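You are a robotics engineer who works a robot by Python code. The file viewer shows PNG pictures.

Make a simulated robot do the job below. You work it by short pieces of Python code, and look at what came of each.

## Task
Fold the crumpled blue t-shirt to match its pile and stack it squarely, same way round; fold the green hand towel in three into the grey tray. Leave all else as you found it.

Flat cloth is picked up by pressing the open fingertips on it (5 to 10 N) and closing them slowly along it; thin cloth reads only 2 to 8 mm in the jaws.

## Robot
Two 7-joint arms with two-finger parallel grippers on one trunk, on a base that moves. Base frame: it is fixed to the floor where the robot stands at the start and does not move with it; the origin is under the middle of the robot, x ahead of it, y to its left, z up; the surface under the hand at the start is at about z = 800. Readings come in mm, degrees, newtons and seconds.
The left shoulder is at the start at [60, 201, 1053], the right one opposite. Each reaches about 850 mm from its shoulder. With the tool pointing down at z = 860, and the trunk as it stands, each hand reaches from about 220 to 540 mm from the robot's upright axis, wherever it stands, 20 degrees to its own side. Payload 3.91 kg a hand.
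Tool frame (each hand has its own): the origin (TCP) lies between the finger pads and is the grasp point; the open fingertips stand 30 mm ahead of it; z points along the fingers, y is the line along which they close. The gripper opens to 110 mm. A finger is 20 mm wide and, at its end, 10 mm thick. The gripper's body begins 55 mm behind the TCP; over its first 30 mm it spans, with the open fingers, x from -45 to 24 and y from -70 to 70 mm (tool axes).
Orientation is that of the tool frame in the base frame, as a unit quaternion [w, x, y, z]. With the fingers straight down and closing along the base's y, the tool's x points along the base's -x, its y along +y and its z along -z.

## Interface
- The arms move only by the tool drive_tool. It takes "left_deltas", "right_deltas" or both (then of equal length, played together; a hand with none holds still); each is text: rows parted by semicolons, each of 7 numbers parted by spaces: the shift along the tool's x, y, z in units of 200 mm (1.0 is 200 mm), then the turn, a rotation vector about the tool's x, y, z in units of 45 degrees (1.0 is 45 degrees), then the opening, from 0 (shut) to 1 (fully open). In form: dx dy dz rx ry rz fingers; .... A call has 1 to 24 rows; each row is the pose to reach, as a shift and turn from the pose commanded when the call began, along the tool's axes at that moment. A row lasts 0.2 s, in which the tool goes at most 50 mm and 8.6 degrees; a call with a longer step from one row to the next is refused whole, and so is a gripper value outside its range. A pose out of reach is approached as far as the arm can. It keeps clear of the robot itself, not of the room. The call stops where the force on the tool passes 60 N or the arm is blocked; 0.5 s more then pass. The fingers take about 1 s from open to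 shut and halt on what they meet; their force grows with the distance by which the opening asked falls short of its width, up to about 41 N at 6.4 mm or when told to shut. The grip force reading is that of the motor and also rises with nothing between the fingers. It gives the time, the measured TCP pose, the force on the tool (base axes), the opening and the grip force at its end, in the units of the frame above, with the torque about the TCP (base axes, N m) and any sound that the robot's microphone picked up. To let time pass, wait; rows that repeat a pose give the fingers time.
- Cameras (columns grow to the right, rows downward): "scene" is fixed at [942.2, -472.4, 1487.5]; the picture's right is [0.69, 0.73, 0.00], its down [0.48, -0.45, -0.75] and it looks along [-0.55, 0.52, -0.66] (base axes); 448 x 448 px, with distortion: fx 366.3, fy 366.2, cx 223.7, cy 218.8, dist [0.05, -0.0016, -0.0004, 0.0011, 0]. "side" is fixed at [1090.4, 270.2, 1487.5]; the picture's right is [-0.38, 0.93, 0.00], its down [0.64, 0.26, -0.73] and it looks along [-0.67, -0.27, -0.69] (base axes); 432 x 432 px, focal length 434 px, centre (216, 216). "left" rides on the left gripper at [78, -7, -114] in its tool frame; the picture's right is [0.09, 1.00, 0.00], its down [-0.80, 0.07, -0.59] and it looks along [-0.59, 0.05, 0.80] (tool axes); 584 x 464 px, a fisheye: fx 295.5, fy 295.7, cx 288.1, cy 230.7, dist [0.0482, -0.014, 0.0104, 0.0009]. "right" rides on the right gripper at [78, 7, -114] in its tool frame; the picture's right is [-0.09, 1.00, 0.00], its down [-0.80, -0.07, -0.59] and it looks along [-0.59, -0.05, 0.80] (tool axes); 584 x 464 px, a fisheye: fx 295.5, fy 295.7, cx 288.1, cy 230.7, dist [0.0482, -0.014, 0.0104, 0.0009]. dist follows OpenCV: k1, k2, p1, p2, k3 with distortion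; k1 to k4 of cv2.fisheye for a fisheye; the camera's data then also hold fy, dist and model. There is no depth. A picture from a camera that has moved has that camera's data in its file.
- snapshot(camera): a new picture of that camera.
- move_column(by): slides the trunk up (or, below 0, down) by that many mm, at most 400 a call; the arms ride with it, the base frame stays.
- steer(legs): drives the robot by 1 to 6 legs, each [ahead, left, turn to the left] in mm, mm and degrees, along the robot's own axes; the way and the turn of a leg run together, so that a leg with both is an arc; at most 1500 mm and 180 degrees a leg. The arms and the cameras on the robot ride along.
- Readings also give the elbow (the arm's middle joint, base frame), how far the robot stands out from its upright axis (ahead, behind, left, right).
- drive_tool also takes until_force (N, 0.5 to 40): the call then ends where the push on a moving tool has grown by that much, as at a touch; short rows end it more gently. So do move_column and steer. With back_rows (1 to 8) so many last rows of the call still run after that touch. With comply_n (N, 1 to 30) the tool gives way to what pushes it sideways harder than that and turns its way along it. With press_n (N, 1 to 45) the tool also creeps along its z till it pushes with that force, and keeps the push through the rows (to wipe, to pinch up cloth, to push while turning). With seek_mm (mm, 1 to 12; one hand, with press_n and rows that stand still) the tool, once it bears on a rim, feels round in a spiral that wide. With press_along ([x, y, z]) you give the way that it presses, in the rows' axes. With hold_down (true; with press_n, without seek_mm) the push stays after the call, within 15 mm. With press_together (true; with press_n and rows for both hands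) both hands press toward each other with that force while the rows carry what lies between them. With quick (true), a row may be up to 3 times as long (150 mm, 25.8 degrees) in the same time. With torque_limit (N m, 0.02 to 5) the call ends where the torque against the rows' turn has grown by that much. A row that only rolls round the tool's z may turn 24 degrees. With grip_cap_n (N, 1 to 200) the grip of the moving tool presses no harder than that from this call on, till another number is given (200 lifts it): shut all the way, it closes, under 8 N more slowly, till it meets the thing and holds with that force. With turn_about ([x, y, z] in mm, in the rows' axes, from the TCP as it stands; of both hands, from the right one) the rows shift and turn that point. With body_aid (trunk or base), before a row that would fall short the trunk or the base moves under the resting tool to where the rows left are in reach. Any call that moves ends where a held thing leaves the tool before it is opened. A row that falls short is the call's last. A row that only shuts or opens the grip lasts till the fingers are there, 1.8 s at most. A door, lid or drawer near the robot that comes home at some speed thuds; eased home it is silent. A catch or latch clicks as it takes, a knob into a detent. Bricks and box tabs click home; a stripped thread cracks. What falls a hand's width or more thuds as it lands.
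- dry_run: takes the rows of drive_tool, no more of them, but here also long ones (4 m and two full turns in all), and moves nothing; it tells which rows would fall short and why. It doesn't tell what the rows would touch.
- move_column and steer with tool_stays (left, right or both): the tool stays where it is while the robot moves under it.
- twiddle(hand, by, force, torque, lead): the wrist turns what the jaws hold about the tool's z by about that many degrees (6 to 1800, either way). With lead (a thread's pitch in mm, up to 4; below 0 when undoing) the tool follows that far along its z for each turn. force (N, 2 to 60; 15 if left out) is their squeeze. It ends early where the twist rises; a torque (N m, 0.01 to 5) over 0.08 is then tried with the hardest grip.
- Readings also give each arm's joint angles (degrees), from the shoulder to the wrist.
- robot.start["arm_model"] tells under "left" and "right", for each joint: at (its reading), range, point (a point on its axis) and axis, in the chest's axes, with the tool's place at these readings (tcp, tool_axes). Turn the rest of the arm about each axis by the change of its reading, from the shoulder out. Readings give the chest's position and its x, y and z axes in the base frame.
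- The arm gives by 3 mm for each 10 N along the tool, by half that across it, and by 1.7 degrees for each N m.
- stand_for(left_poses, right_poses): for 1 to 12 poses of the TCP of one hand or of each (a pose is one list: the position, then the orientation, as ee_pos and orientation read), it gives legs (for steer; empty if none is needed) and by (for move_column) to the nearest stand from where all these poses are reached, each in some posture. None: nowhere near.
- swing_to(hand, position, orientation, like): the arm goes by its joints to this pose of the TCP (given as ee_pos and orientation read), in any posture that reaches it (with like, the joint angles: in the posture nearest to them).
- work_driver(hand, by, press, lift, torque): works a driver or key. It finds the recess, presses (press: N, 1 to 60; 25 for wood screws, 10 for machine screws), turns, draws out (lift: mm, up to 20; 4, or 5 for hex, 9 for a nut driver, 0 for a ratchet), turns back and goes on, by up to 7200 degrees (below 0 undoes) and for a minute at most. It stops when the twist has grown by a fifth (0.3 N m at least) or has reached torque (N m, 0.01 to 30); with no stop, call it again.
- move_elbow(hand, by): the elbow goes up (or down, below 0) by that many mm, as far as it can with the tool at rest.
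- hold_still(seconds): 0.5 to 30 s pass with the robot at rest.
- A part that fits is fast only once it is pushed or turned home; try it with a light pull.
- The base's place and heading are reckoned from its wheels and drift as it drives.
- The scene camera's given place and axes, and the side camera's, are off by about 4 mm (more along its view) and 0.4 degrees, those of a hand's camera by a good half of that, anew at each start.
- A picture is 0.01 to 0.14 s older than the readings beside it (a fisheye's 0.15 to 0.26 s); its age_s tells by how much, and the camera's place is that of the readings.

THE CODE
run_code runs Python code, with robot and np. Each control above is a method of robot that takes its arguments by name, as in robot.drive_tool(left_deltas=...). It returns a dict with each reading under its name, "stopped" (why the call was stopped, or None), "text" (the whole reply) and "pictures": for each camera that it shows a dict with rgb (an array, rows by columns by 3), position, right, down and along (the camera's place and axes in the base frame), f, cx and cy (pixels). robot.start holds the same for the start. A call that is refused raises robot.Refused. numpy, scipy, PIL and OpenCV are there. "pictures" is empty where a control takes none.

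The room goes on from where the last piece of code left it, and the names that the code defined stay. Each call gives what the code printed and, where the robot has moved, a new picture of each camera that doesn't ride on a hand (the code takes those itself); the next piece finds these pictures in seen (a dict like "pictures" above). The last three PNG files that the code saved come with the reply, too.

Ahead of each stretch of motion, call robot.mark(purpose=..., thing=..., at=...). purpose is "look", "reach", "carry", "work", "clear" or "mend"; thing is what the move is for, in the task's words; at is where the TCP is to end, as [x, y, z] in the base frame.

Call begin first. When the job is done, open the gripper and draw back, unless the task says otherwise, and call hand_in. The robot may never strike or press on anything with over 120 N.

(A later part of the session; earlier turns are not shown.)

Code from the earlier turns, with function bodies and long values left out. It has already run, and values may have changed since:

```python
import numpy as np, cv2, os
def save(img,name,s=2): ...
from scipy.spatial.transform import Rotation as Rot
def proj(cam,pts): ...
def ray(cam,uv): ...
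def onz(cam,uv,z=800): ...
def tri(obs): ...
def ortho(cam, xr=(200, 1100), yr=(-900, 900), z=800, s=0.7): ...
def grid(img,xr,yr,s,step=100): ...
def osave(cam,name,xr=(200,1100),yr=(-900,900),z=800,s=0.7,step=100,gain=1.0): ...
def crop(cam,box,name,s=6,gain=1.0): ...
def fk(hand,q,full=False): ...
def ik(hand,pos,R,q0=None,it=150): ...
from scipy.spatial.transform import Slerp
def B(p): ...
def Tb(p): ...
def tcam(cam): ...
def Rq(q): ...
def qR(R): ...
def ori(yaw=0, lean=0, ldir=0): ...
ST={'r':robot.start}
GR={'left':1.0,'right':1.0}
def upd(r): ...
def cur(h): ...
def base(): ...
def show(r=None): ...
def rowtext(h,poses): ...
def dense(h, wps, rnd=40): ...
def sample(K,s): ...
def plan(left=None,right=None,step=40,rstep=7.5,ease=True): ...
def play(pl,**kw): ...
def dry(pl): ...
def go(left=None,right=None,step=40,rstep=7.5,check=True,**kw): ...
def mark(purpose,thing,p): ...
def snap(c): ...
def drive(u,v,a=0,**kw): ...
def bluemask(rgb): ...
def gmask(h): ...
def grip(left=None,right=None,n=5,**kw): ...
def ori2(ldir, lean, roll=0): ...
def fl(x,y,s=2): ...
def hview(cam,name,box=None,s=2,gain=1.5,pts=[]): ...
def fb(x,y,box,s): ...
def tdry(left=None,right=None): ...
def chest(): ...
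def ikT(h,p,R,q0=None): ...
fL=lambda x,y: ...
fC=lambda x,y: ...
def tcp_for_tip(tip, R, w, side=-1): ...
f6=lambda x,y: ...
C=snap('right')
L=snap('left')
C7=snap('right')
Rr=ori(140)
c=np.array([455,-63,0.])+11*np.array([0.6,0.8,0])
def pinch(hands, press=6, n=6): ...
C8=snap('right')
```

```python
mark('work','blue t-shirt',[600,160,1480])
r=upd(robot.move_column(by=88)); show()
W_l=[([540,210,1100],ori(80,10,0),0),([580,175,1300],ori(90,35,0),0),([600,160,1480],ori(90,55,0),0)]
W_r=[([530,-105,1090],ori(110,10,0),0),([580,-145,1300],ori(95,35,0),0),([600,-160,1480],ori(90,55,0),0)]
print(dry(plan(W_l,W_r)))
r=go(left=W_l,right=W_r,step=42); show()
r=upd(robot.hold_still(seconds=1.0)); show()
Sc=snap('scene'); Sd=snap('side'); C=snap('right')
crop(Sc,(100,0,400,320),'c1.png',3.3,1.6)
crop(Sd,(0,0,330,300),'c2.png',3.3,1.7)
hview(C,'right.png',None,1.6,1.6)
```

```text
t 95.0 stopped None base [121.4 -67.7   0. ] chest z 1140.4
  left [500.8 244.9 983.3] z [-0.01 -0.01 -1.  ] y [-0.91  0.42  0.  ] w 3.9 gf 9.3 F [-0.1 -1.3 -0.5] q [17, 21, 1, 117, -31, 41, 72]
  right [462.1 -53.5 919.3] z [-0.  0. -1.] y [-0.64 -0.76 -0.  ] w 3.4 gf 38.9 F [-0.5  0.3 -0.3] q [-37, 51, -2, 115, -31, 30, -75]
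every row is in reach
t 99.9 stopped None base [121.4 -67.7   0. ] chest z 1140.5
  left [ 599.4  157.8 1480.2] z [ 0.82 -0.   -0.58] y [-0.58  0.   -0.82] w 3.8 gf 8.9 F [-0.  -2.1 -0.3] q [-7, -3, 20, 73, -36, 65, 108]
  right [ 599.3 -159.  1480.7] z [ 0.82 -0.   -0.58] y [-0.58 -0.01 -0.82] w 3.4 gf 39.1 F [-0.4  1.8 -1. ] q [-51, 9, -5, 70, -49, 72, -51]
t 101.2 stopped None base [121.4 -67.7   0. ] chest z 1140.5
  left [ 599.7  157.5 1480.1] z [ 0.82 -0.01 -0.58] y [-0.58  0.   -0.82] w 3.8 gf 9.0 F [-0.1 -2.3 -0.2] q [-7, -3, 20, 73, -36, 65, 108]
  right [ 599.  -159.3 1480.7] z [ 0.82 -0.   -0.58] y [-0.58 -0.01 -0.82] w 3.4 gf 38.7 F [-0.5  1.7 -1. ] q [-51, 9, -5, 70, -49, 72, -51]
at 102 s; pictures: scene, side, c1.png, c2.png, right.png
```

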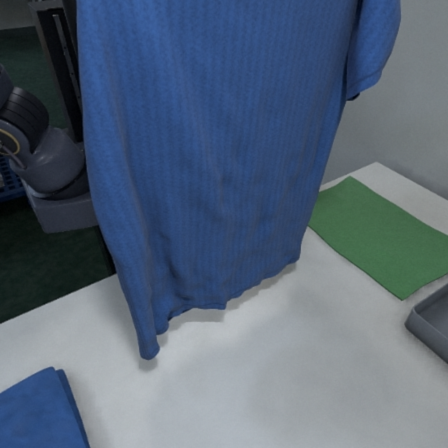

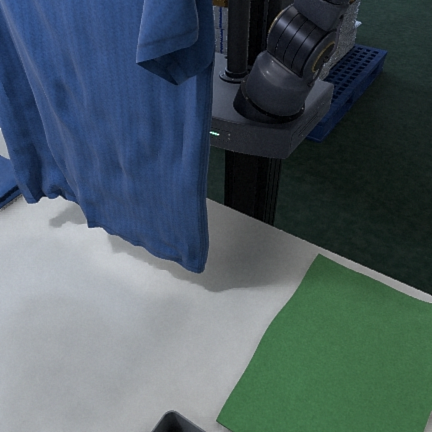

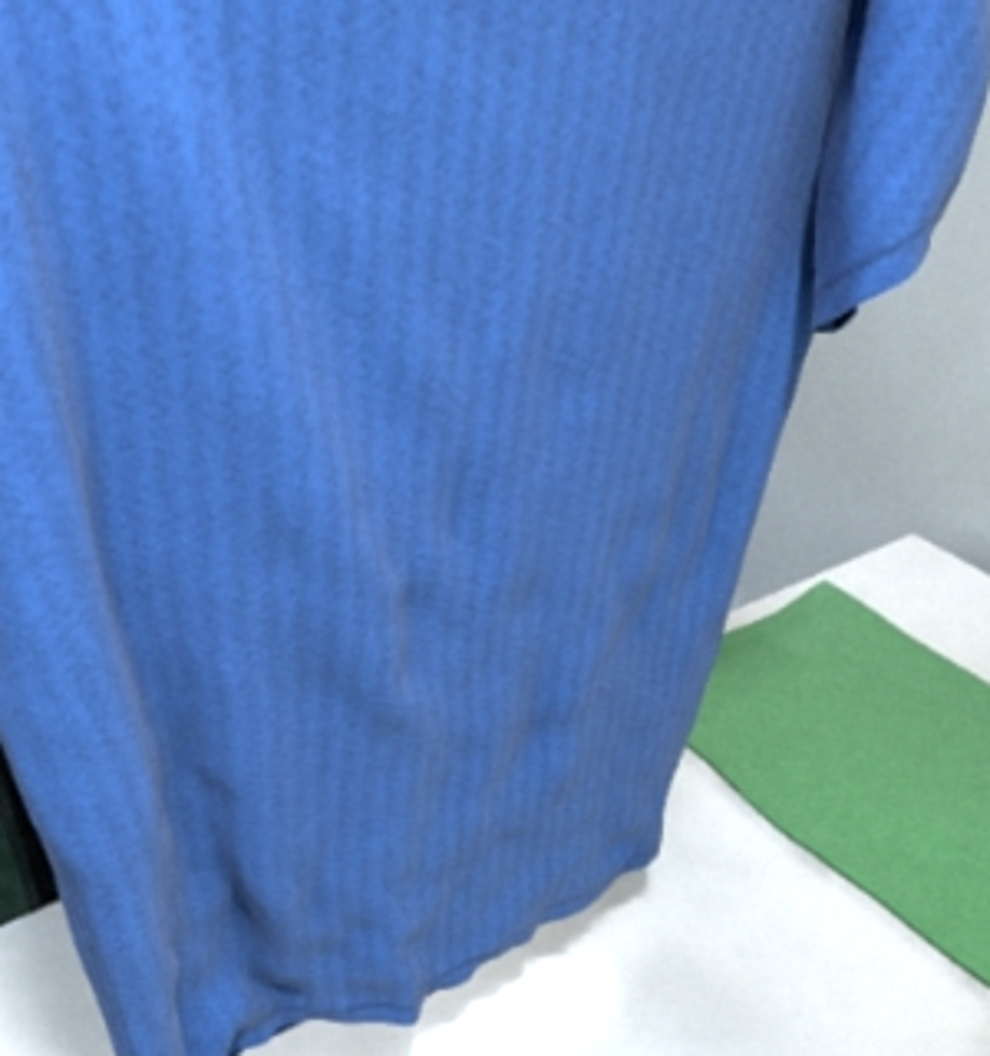

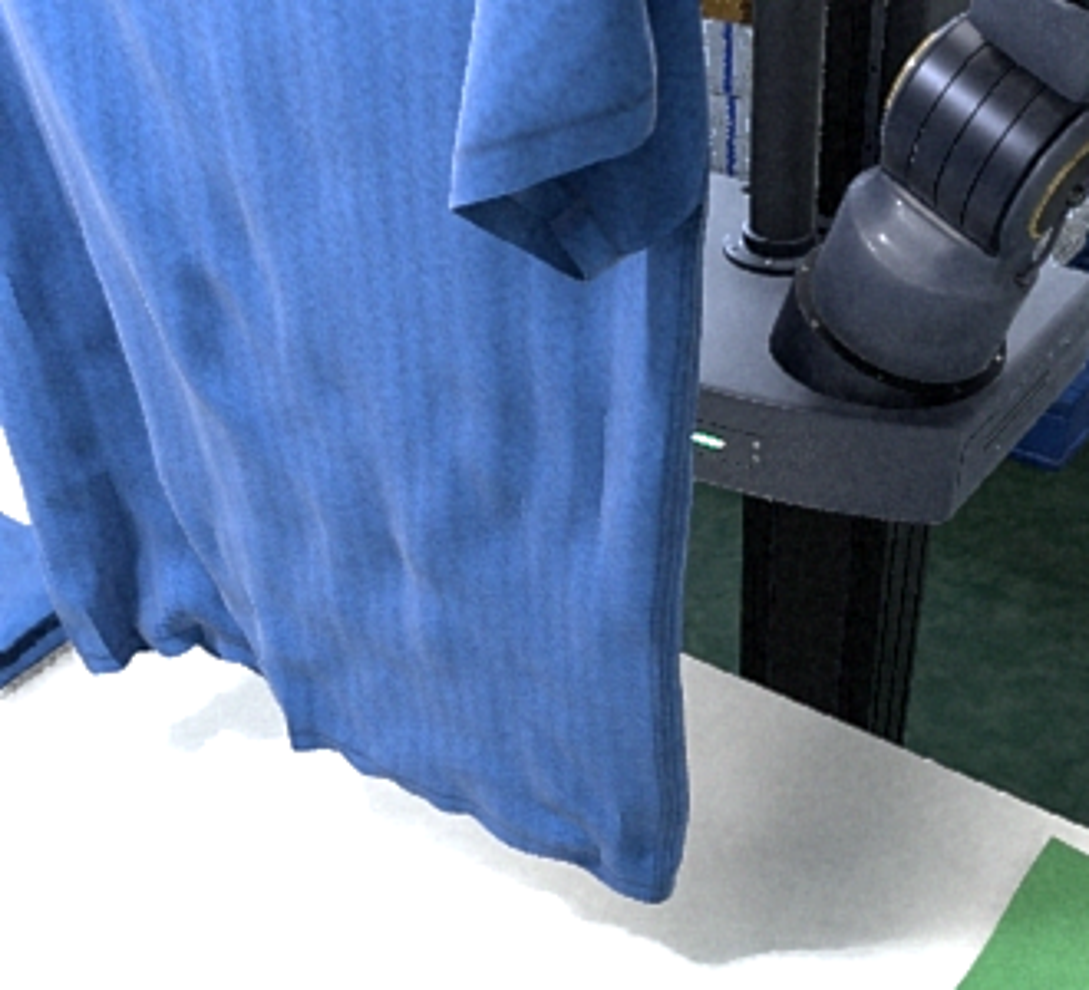

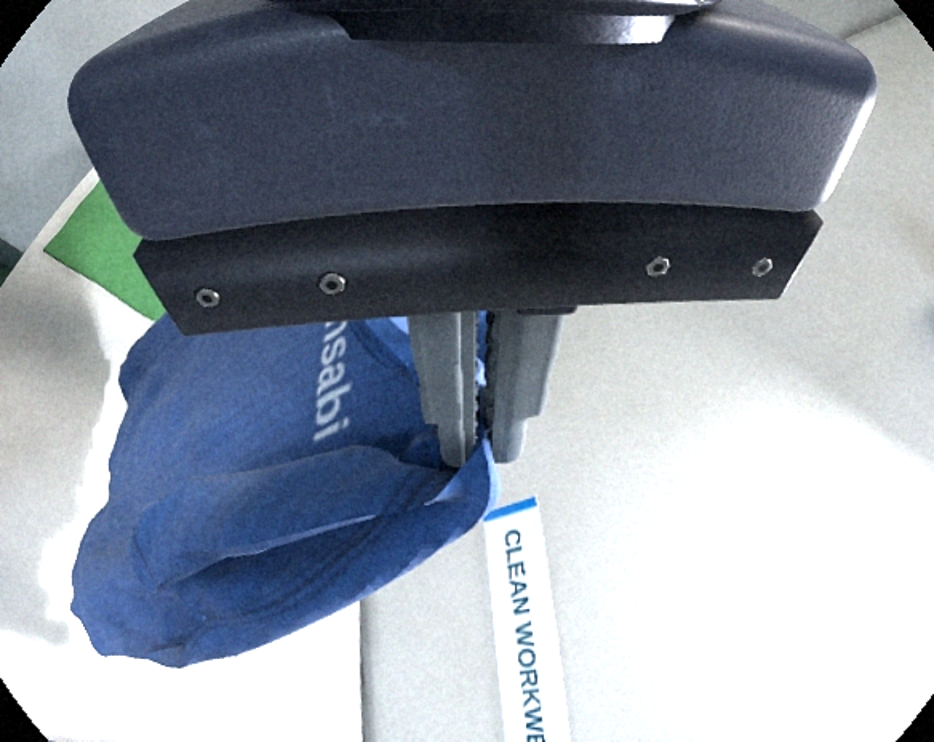

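```python
L=snap('left')
print('hem left',tri([(Sc,(298,261)),(Sd,(199,273))]))
print('hem right',tri([(Sc,(149,359)),(Sd,(31,203))]))
print('hem mid',tri([(Sc,(225,309)),(Sd,(89,227))]))
print('sleeve',tri([(Sc,(353,100)),(Sd,(177,84))]))
crop(Sc,(110,220,330,380),'c1.png',5,1.7)
hview(C,'c2.png',(20,170,340,440),3.6,2.2)
hview(L,'left.png',None,2,1.6)
```

```text
hem left (array([616.10700027, 165.45794358, 857.99237478]), [6.2, 6.2])
hem right (array([ 666.01209344, -224.55314304,  881.19260645]), [4.8, 4.8])
hem mid (array([658.25002135, -61.58153401, 892.36116093]), [4.5, 4.5])
sleeve (array([ 654.23353433,  176.21391786, 1251.29442645]), [3.3, 3.3])
at 102 s; pictures: c1.png, c2.png, left.png
```

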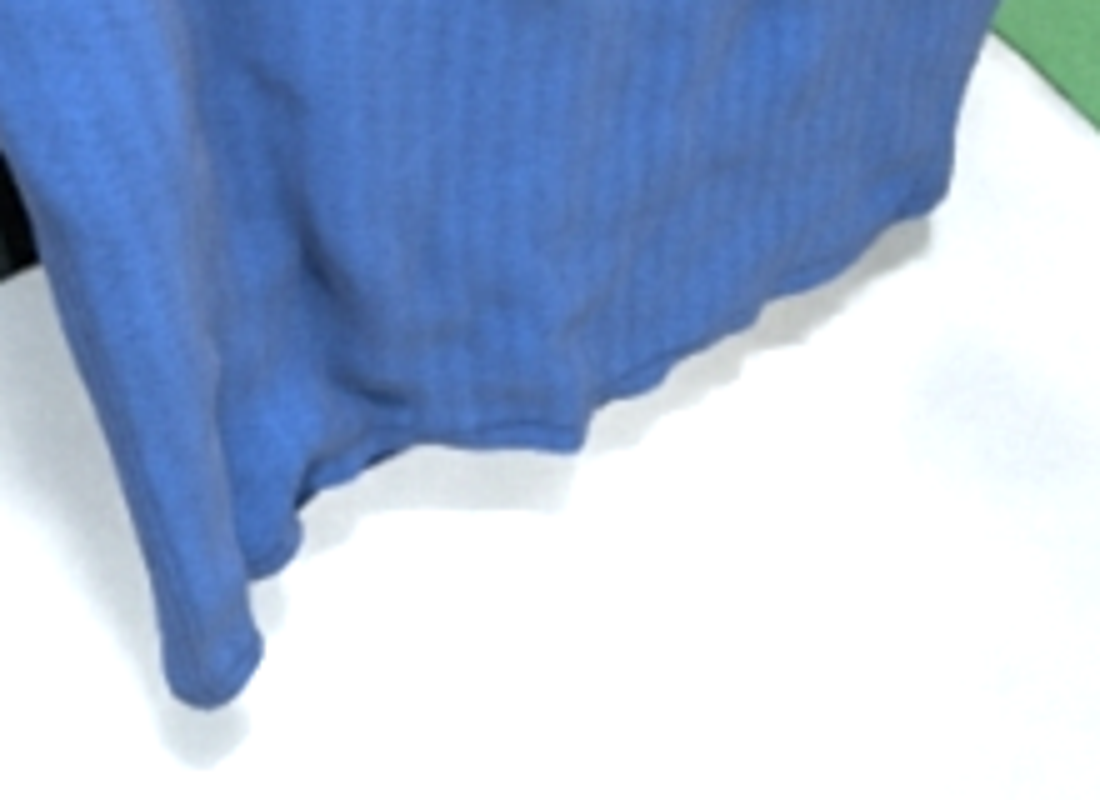

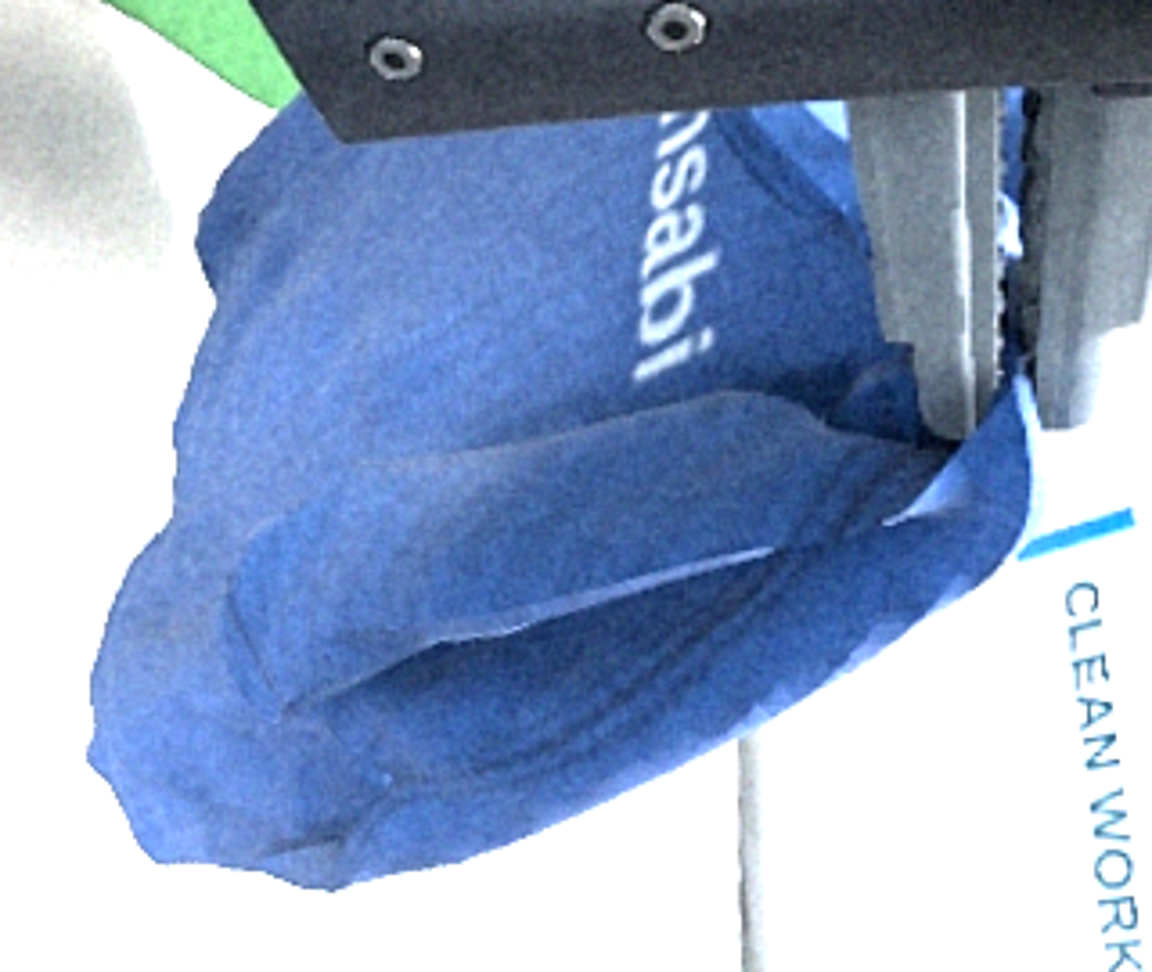

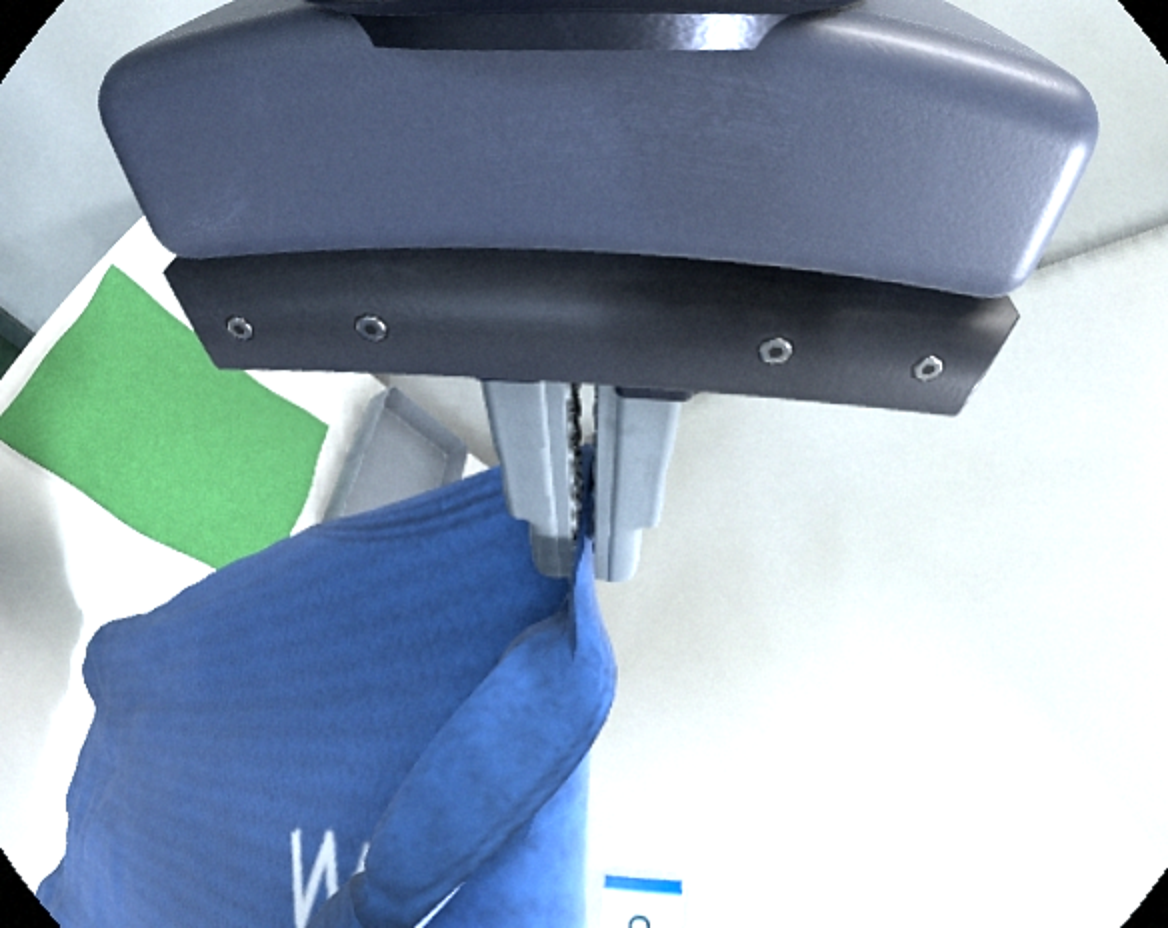

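```python
def orx(lean,ldir,xdir=180):
    z=np.array([np.sin(np.radians(lean))*np.cos(np.radians(ldir)),np.sin(np.radians(lean))*np.sin(np.radians(ldir)),-np.cos(np.radians(lean))])
    x=np.array([np.cos(np.radians(xdir)),np.sin(np.radians(xdir)),0.]); x=x-z*(x@z); x/=np.linalg.norm(x)
    return np.stack([x,np.cross(z,x),z],1)
def tipw(tip,R,g=0): return (np.asarray(tip,float)-30*R[:,2],R,g)
def ikS(h,stand,cz,p,R,q0=None):
    A=Rot.from_euler('z',stand[2],degrees=True).as_matrix(); c=np.array([stand[0],stand[1],cz])
    q,e=ik(h,A.T@(p-c),A.T@R,q0); pts=fk(h,q,True)[2]
    return q,e,c+A@pts[3],c+A@pts[5]
uL,uR=797,482
LAY_l=[tipw([uL,-335,1425],orx(72,-58)),tipw([uL,-325,1385],orx(68,-58)),tipw([uL,-130,1205],orx(50,-55)),tipw([uL,80,1010],orx(28,-50)),tipw([uL,225,870],orx(12,-30)),tipw([uL,265,815],orx(8,0))]
LAY_r=[tipw([uR,-335,1425],orx(55,-40,230)),tipw([uR,-325,1385],orx(52,-38,230)),tipw([uR,-130,1205],orx(30,-10,230)),tipw([uR,80,1010],orx(15,20,225)),tipw([uR,225,870],orx(15,40,215)),tipw([uR,265,815],orx(18,45,210))]
for stand in [(110,10,-45),(120,0,-35)]:
    print(stand)
    for h,W in [('left',LAY_l),('right',LAY_r)]:
        q=ST['r'][h+'_joint angles']
        for p,R,g in W:
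            q,e,el,wr=ikS(h,stand,1140,p,R,q); print(' ',h,q.round(0),round(e,1),el.round(0),wr.round(0))
```

```text
(110, 10, -45)
  left [  7.  27.  22.  52. -18.  34.  66.] 0.2 [ 488.   88. 1416.] [ 678. -145. 1497.]
  left [ 10.  26.  23.  58. -18.  33.  64.] 0.0 [ 488.   98. 1417.] [ 682. -140. 1473.]
  left [47. 13. 32. 89.  3. 31. 26.] 0.1 [ 446.  191. 1431.] [ 694.   17. 1356.]
  left [67. 21. 25. 94.  0. 35. -3.] 0.4 [ 479.  229. 1397.] [ 726.  165. 1217.]
  left [ 69.  38.  12.  84. -15.  34.  -7.] 0.1 [ 539.  252. 1325.] [ 755.  249. 1100.]
  left [ 67.  46.   6.  78. -20.  32.  -5.] 0.1 [ 565.  250. 1287.] [ 764.  265. 1048.]
  right [-54.  19.  -2.  70. -51.  67. -42.] 0.3 [  36. -238. 1471.] [ 334. -211. 1559.]
  right [-53.  18.  -2.  77. -49.  64. -40.] 0.0 [  31. -240. 1471.] [ 336. -211. 1530.]
  right [-57.  27.   6.  92. -31.  54. -24.] 0.5 [  81. -221. 1467.] [ 366. -110. 1408.]
  right [-68.  59.  10.  83. -23.  45.  -1.] 0.0 [ 220. -114. 1397.] [ 425.   59. 1237.]
  right [-80.  86.   9.  61. -18.  40.  15.] 0.1 [ 265.   -2. 1279.] [ 435.  186. 1097.]
  right [-83.  95.   9.  53. -16.  35.  21.] 0.2 [ 267.   26. 1227.] [ 430.  213. 1038.]
(120, 0, -35)
  left [ -2.  36.  29.  45. -27.  37.  70.] 0.3 [ 497.   89. 1399.] [ 678. -145. 1497.]
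  left [  1.  35.  29.  52. -27.  36.  68.] 0.0 [ 498.  101. 1400.] [ 682. -140. 1473.]
  left [ 37.  21.  39.  86. -14.  32.  40.] 0.2 [ 464.  221. 1412.] [ 694.   17. 1356.]
  left [ 60.  28.  35.  92. -18.  36.  13.] 0.2 [ 480.  275. 1375.] [ 726.  165. 1217.]
  left [ 62.  42.  22.  83. -32.  37.   7.] 0.1 [ 527.  295. 1308.] [ 755.  249. 1100.]
  left [ 60.  49.  15.  77. -37.  36.   8.] 0.1 [ 550.  292. 1273.] [ 764.  265. 1048.]
  right [-54.  10.  -5.  78. -56.  72. -37.] 0.4 [  42. -275. 1469.] [ 334. -212. 1560.]
  right [-53.   9.  -5.  84. -54.  68. -34.] 0.0 [  37. -277. 1469.] [ 336. -211. 1530.]
  right [-56.  20.   2.  99. -33.  56. -17.] 0.0 [  95. -250. 1472.] [ 366. -110. 1408.]
  right [-65.  55.   7.  89. -24.  43.   6.] 0.0 [ 243. -127. 1410.] [ 425.   59. 1237.]
  right [-76.  83.   6.  66. -19.  37.  22.] 0.1 [ 287.   -9. 1291.] [ 435.  186. 1097.]
  right [-78.  93.   6.  58. -17.  32.  28.] 0.2 [ 289.   21. 1239.] [ 430.  213. 1039.]
at 102 s; pictures: none, as the robot has not moved
```

```python
mark('carry','blue t-shirt',LAY_l[0][0])
r=drive(120,10,-35); show()
pl_,Rl=cur('left'); pr_,Rr=cur('right')
tl=pl_+30*Rl[:,2]; tr=pr_+30*Rr[:,2]
e_l=np.array([uL,-320,1450.]); e_r=np.array([uR,-320,1450.])
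c0=(tl+tr)/2; c1=(e_l+e_r)/2; a0=np.arctan2(*(tl-tr)[[1,0]]); a1=0
W_l=[];W_r=[]
for f in [0.33,0.67,1]:
    c=c0+(c1-c0)*f; a=a0+(a1-a0)*f; d=157.5*np.array([np.cos(a),np.sin(a),0])
    W_l.append(tipw(c+d,Slerp([0,1],Rot.from_matrix([Rl,orx(75,-56)]))(f).as_matrix()))
    W_r.append(tipw(c-d,Slerp([0,1],Rot.from_matrix([Rr,orx(55,-35,235)]))(f).as_matrix()))
print(dry(plan(W_l,W_r)))
print(dry(plan(W_l+LAY_l[1:],W_r+LAY_r[1:])))
r=go(left=W_l,right=W_r,step=28); show()
Sc=snap('scene'); Sd=snap('side'); C=snap('right'); L=snap('left')
hview(C,'right.png',None,1.8,1.8); hview(L,'left.png',None,1.8,1.8)
```

```text
t 104.5 stopped None base [121.2   9.6 -34.1] chest z 1140.4
  left [ 643.5  -70.7 1480.3] z [ 0.67 -0.46 -0.58] y [-0.48  0.32 -0.82] w 3.8 gf 9.0 F [-1.2 -1.6 -0.1] q [-7, -3, 20, 73, -36, 65, 108]
  right [ 465.  -332.1 1480.8] z [ 0.67 -0.46 -0.58] y [-0.48  0.32 -0.82] w 3.4 gf 38.6 F [ 0.6  1.5 -0.8] q [-51, 9, -5, 70, -49, 72, -51]
every row is in reach
left hand would fall short: row 23 (row 23: the arm would meet the other arm; short by 58.0 mm and 6.0 degrees; another posture of the arm reaches the last pose; with body_aid the robot looks for a place from which the rows are in reach)
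t 108.9 stopped None base [121.2   9.6 -34.1] chest z 1140.4
  left [ 780.8 -295.8 1457.3] z [ 0.54 -0.8  -0.26] y [-0.    0.31 -0.95] w 3.8 gf 8.6 F [-1.3 -0.1 -0.3] q [-4, 34, 27, 46, -27, 35, 73]
  right [ 462.4 -305.5 1466.9] z [ 0.67 -0.47 -0.57] y [-0.47  0.33 -0.82] w 3.4 gf 38.6 F [ 0.9  0.1 -1.3] q [-54, 8, -3, 75, -53, 73, -44]
at 112 s; pictures: scene, side, right.png, left.png
```

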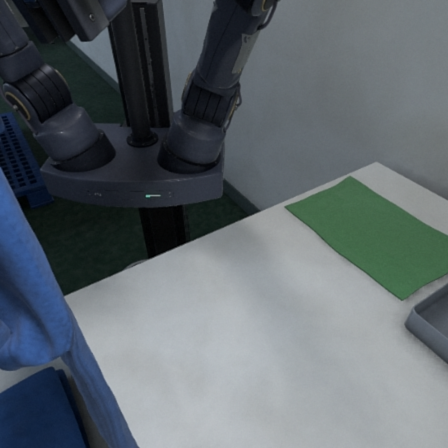

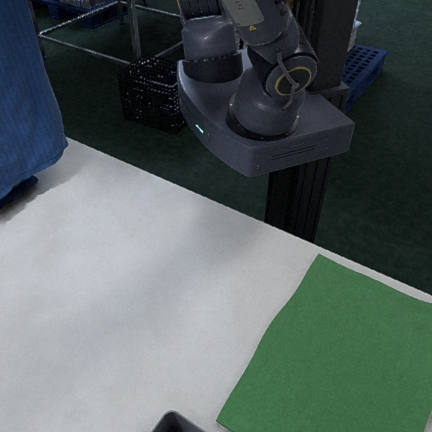

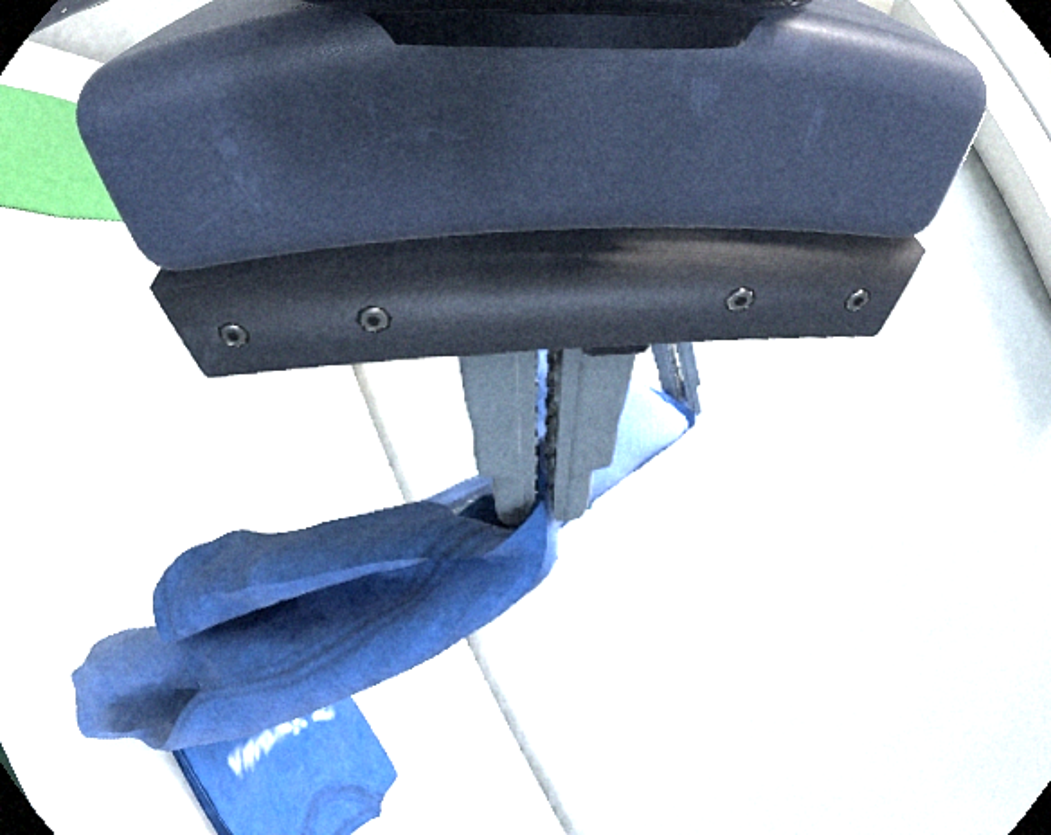

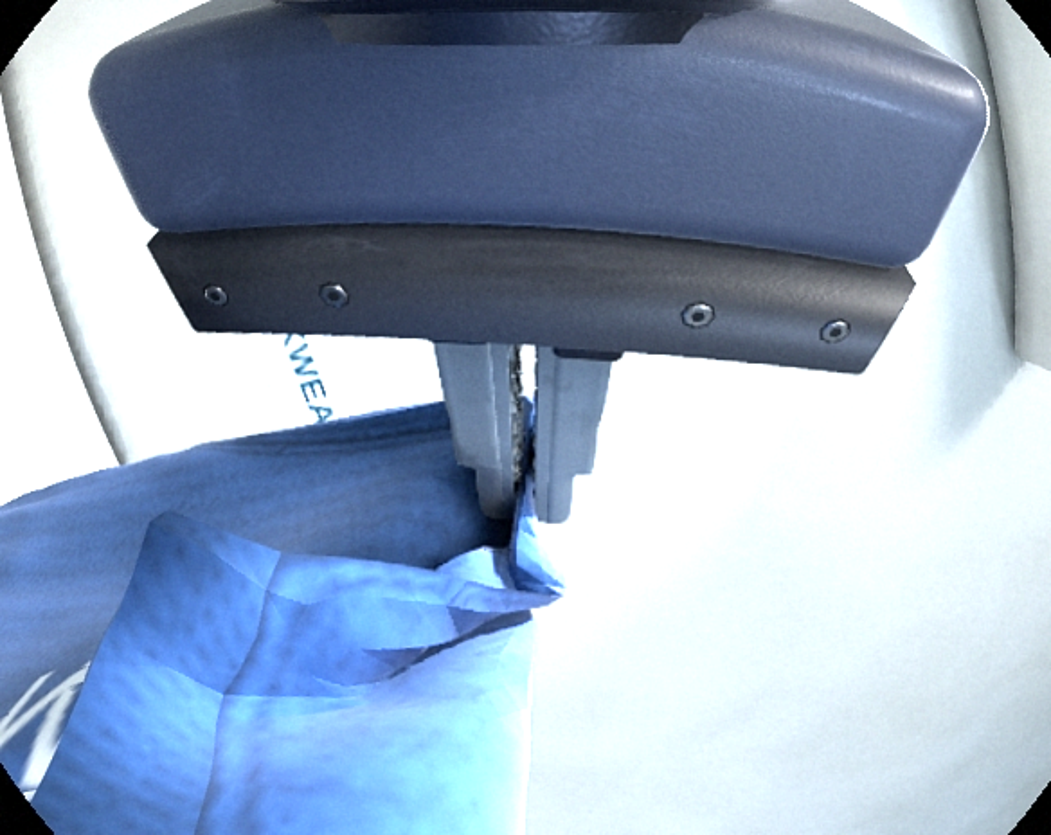

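```python
def asif(W,stand,dz=0):
    u0,v0,a0=base(); A=Rot.from_euler('z',a0-stand[2],degrees=True).as_matrix()
    return [(A@(np.asarray(p,float)-[stand[0],stand[1],dz])+[u0,v0,0],A@R,g) for p,R,g in W]
P1_l=[tipw([uL,-328,1390],orx(68,-58)),tipw([uL,-200,1265],orx(58,-58)),tipw([uL,-40,1115],orx(45,-58))]
P1_r=[tipw([uR,-328,1390],orx(52,-38,230)),tipw([uR,-200,1265],orx(40,-40,225)),tipw([uR,-40,1115],orx(25,-45,215))]
P2_l=[tipw([uL,110,980],orx(35,-55)),tipw([uL,225,875],orx(30,-55)),tipw([uL,262,818],orx(28,-55))]
P2_r=[tipw([uR,110,980],orx(10,-60,205)),tipw([uR,225,875],orx(5,-60,195)),tipw([uR,262,818],orx(0,-60,190))]
print(dry(plan(P1_l,P1_r)))
print('same',dry(plan(P1_l+P2_l,P1_r+P2_r)))
for st in [(130,0,0),(130,60,0),(130,100,-10),(130,150,-20),(121,170,-34)]:
    print(st,dry(plan(P1_l+asif(P1_l[-1:]+P2_l,st),P1_r+asif(P1_r[-1:]+P2_r,st))))
```

```text
every row is in reach
same every row is in reach
(130, 0, 0) every row is in reach
(130, 60, 0) every row is in reach
(130, 100, -10) every row is in reach
(130, 150, -20) every row is in reach
(121, 170, -34) right hand would fall short: row 23, 24 (row 23: the arm would meet the robot's body; short by 6.0 mm and 1.0 degrees; the last pose is in reach with the trunk moved by -50.0 mm; with body_aid the robot looks for a place from which the rows are in reach)
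at 112 s; pictures: scene, side
```

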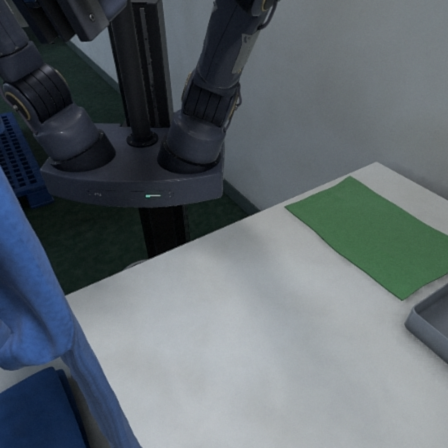

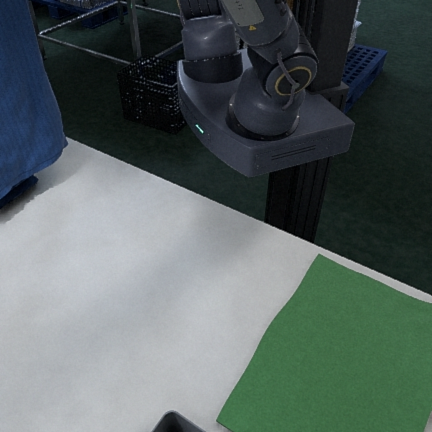

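```python
mark('work','blue t-shirt',P2_l[-1][0])
r=go(left=P1_l+[P2_l[0]],right=P1_r+[P2_r[0]],step=32); show()
Sc=snap('scene'); Sd=snap('side'); C=snap('right'); L=snap('left')
crop(Sc,(40,130,448,448),'c1.png',2.8,1.5)
crop(Sd,(0,100,330,400),'c2.png',3.3,1.6)
hview(C,'right.png',None,1.8,1.6)
```

```text
t 117.3 stopped None base [121.2   9.6 -34.1] chest z 1140.3
  left [ 785.8  125.  1004.7] z [ 0.33 -0.47 -0.82] y [-0.    0.87 -0.5 ] w 3.6 gf 9.0 F [-1.5 -0.3  0. ] q [74, 34, 46, 95, -15, 30, 5]
  right [ 478.7  116.7 1011. ] z [ 0.09 -0.15 -0.98] y [-0.42  0.89 -0.17] w 3.4 gf 38.5 F [ 0.9 -0.2 -0.3] q [-70, 68, 7, 71, -24, 65, 28]
at 118 s; pictures: scene, side, c1.png, c2.png, right.png
```

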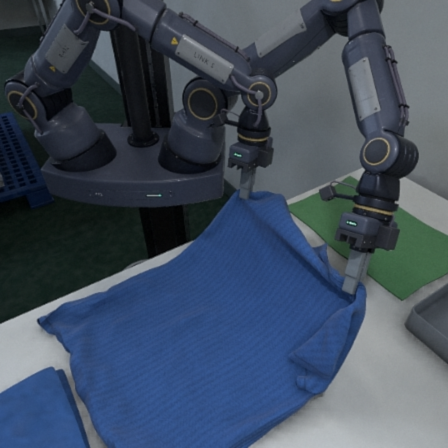

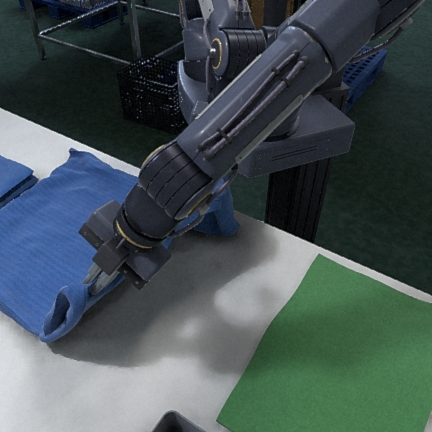

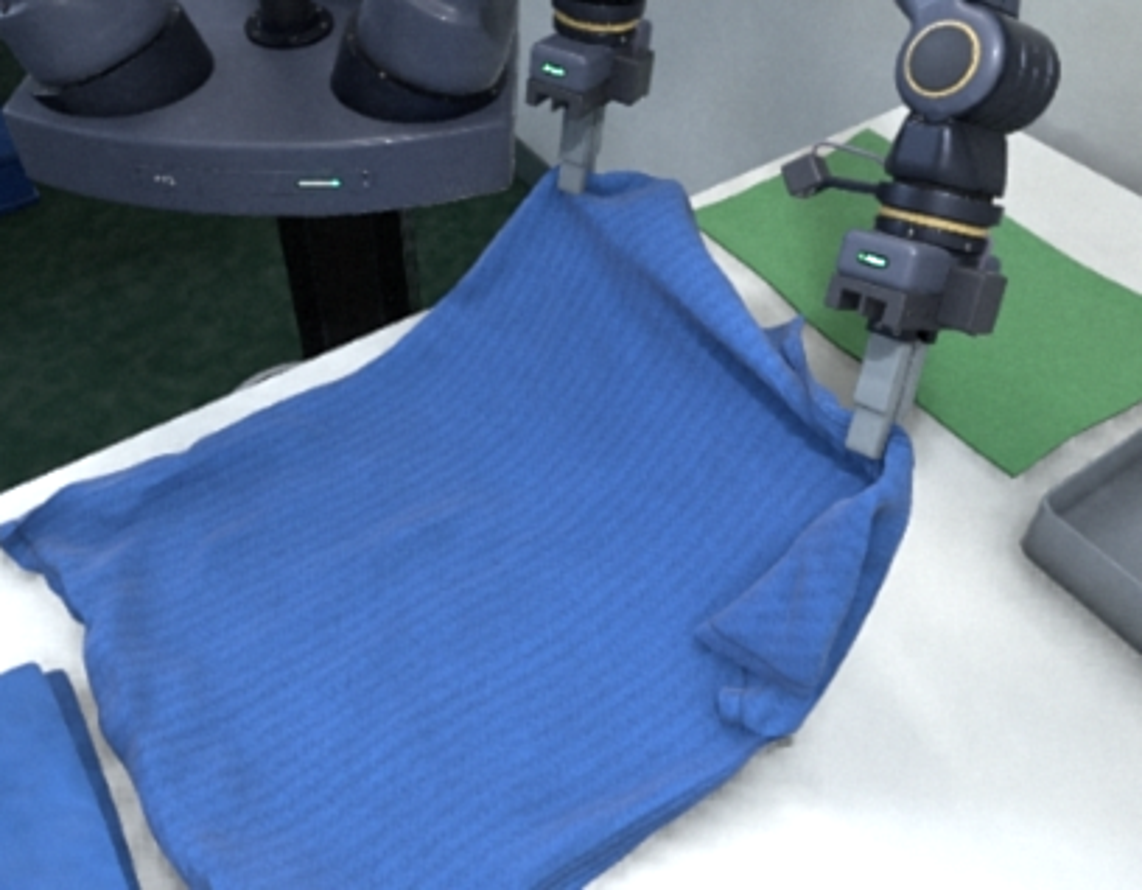

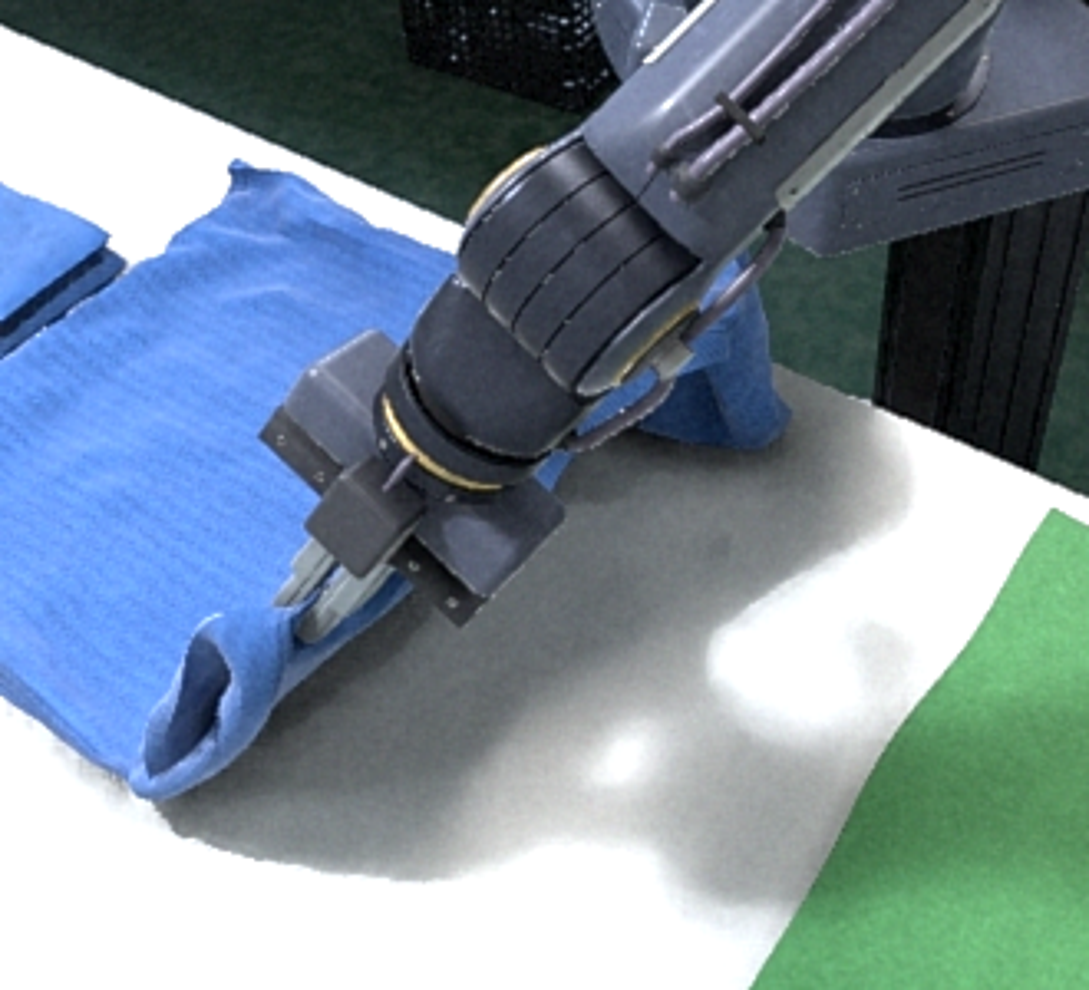

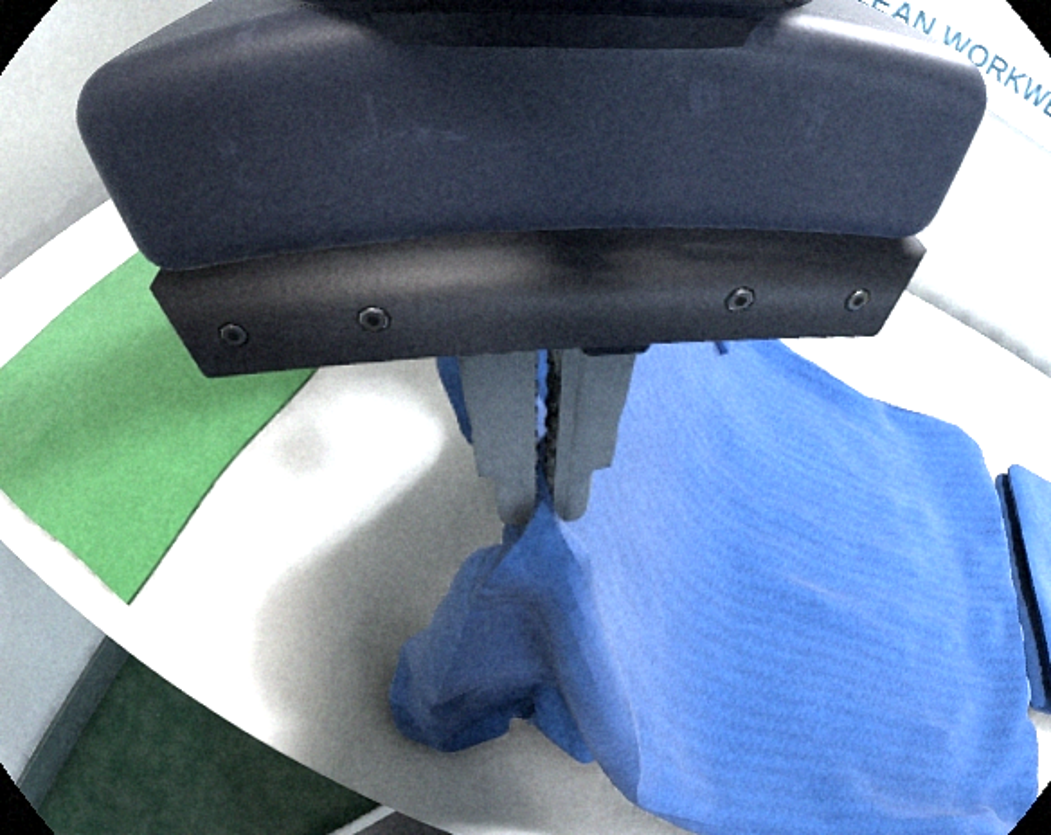

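```python
osave(Sc,'o.png',xr=(350,1000),yr=(-420,380),z=805,s=1.4,step=50,gain=1.4)
hview(L,'left.png',None,1.8,1.6)
print(tri([(Sc,(40+800/2.8,130+318/2.8)),(C,fb(440,365,(0,0),1.8))]))
```

```text
(array([625.47199125, 222.39071223, 870.36906559]), [18.6, 18.6])
at 118 s; pictures: o.png, left.png
```

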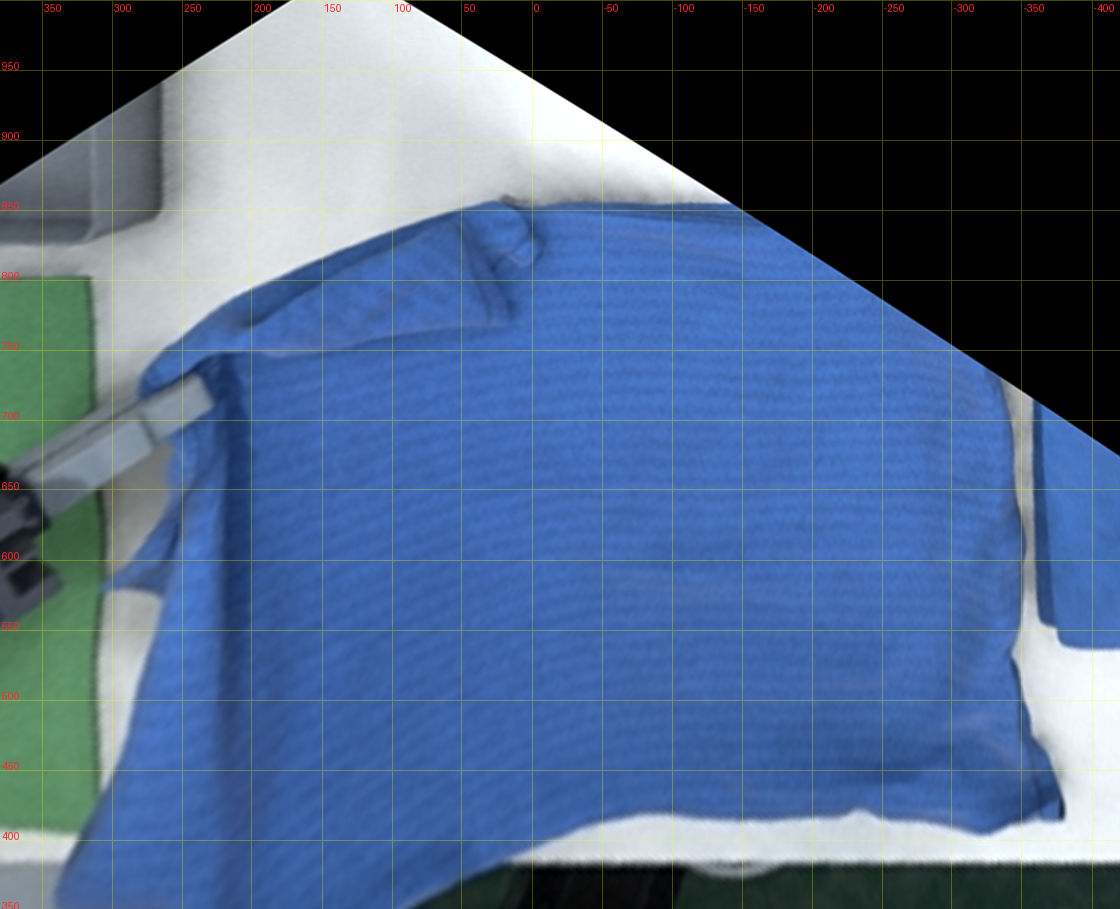

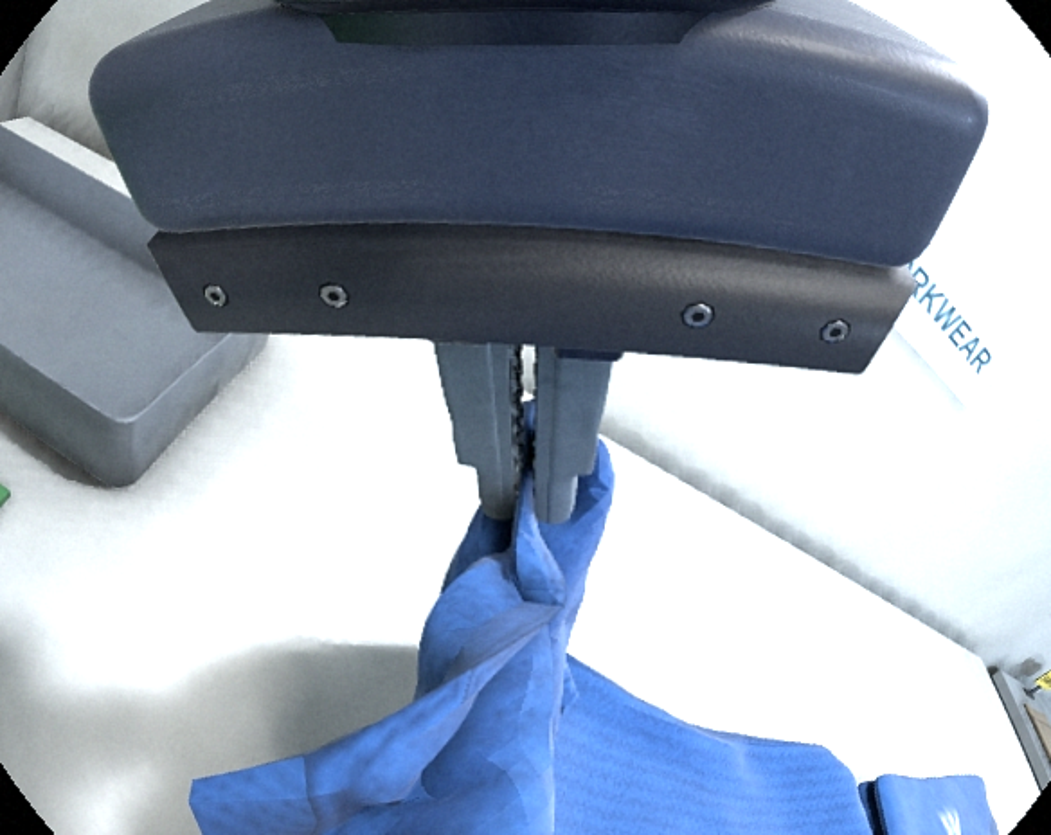

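```python
E_l=[tipw([uL-5,215,900],orx(30,-55)),tipw([uL,262,850],orx(28,-55)),tipw([uL+5,252,813],orx(28,-55))]
E_r=[tipw([uR-5,215,900],orx(5,-60,195)),tipw([uR+5,262,850],orx(0,-60,190)),tipw([uR+8,252,812],orx(0,-60,185))]
mark('work','blue t-shirt',E_l[-1][0])
r=go(left=E_l,right=E_r,step=28); show()
Sc=snap('scene'); Sd=snap('side'); C=snap('right'); L=snap('left')
osave(Sc,'o.png',xr=(350,1000),yr=(-420,380),z=805,s=1.4,step=50,gain=1.4)
hview(C,'right.png',None,1.8,1.6); hview(L,'left.png',None,1.8,1.6)
```

```text
Traceback (most recent call last):
  File "code40", line 5, in <module>
    r=go(left=E_l,right=E_r,step=28); show()
  File "code5", line 71, in go
    if 'every row is in reach' not in t or 'short' in t: raise RuntimeError('dry: '+t)
                                                         ^^^^^^^^^^^^^^^^^^^^^^^^^^^^^
RuntimeError: dry: left hand would fall short: row 6 (row 6: the arm would meet the other arm; short by 10.0 mm and 0.0 degrees; another posture of the arm reaches the last pose; with body_aid the robot looks for a place from which the rows are in reach)
at 118 s; pictures: scene, side
```

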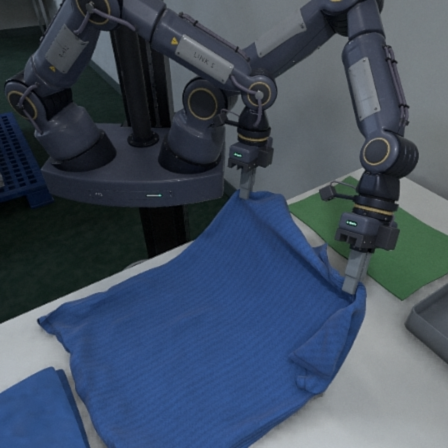

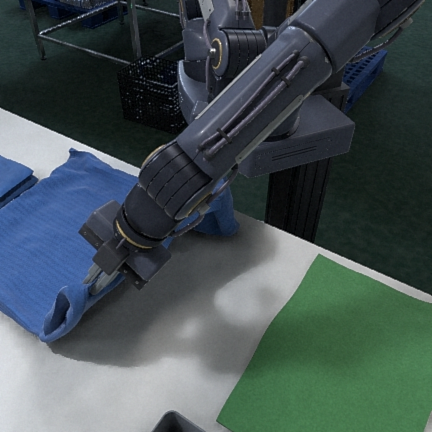

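```python
E_l=[tipw([uL-3,215,900],orx(32,-58)),tipw([uL,262,850],orx(30,-58)),tipw([uL+5,252,813],orx(30,-58))]
E_r=[tipw([uR-3,215,900],orx(8,100,195)),tipw([uR+5,262,850],orx(14,100,190)),tipw([uR+8,252,812],orx(14,100,185))]
r=go(left=E_l,right=E_r,step=28); show()
Sc=snap('scene'); Sd=snap('side'); C=snap('right'); L=snap('left')
osave(Sc,'o.png',xr=(350,1000),yr=(-420,380),z=805,s=1.4,step=50,gain=1.4)
hview(C,'right.png',None,1.8,1.6); hview(L,'left.png',None,1.8,1.6)
```

```text
t 120.7 stopped None base [121.2   9.6 -34.1] chest z 1139.9
  left [794.2 265.3 839.1] z [ 0.27 -0.42 -0.87] y [-0.    0.9  -0.43] w 3.6 gf 9.0 F [-1.7  0.2  2. ] q [82, 57, 41, 76, -22, 36, -15]
  right [492.2 245.3 842.3] z [-0.04  0.24 -0.97] y [-0.08  0.97  0.24] w 3.4 gf 38.7 F [0.7 0.6 2. ] q [-68, 97, 14, 48, -11, 49, 39]
at 122 s; pictures: scene, side, o.png, right.png, left.png
```

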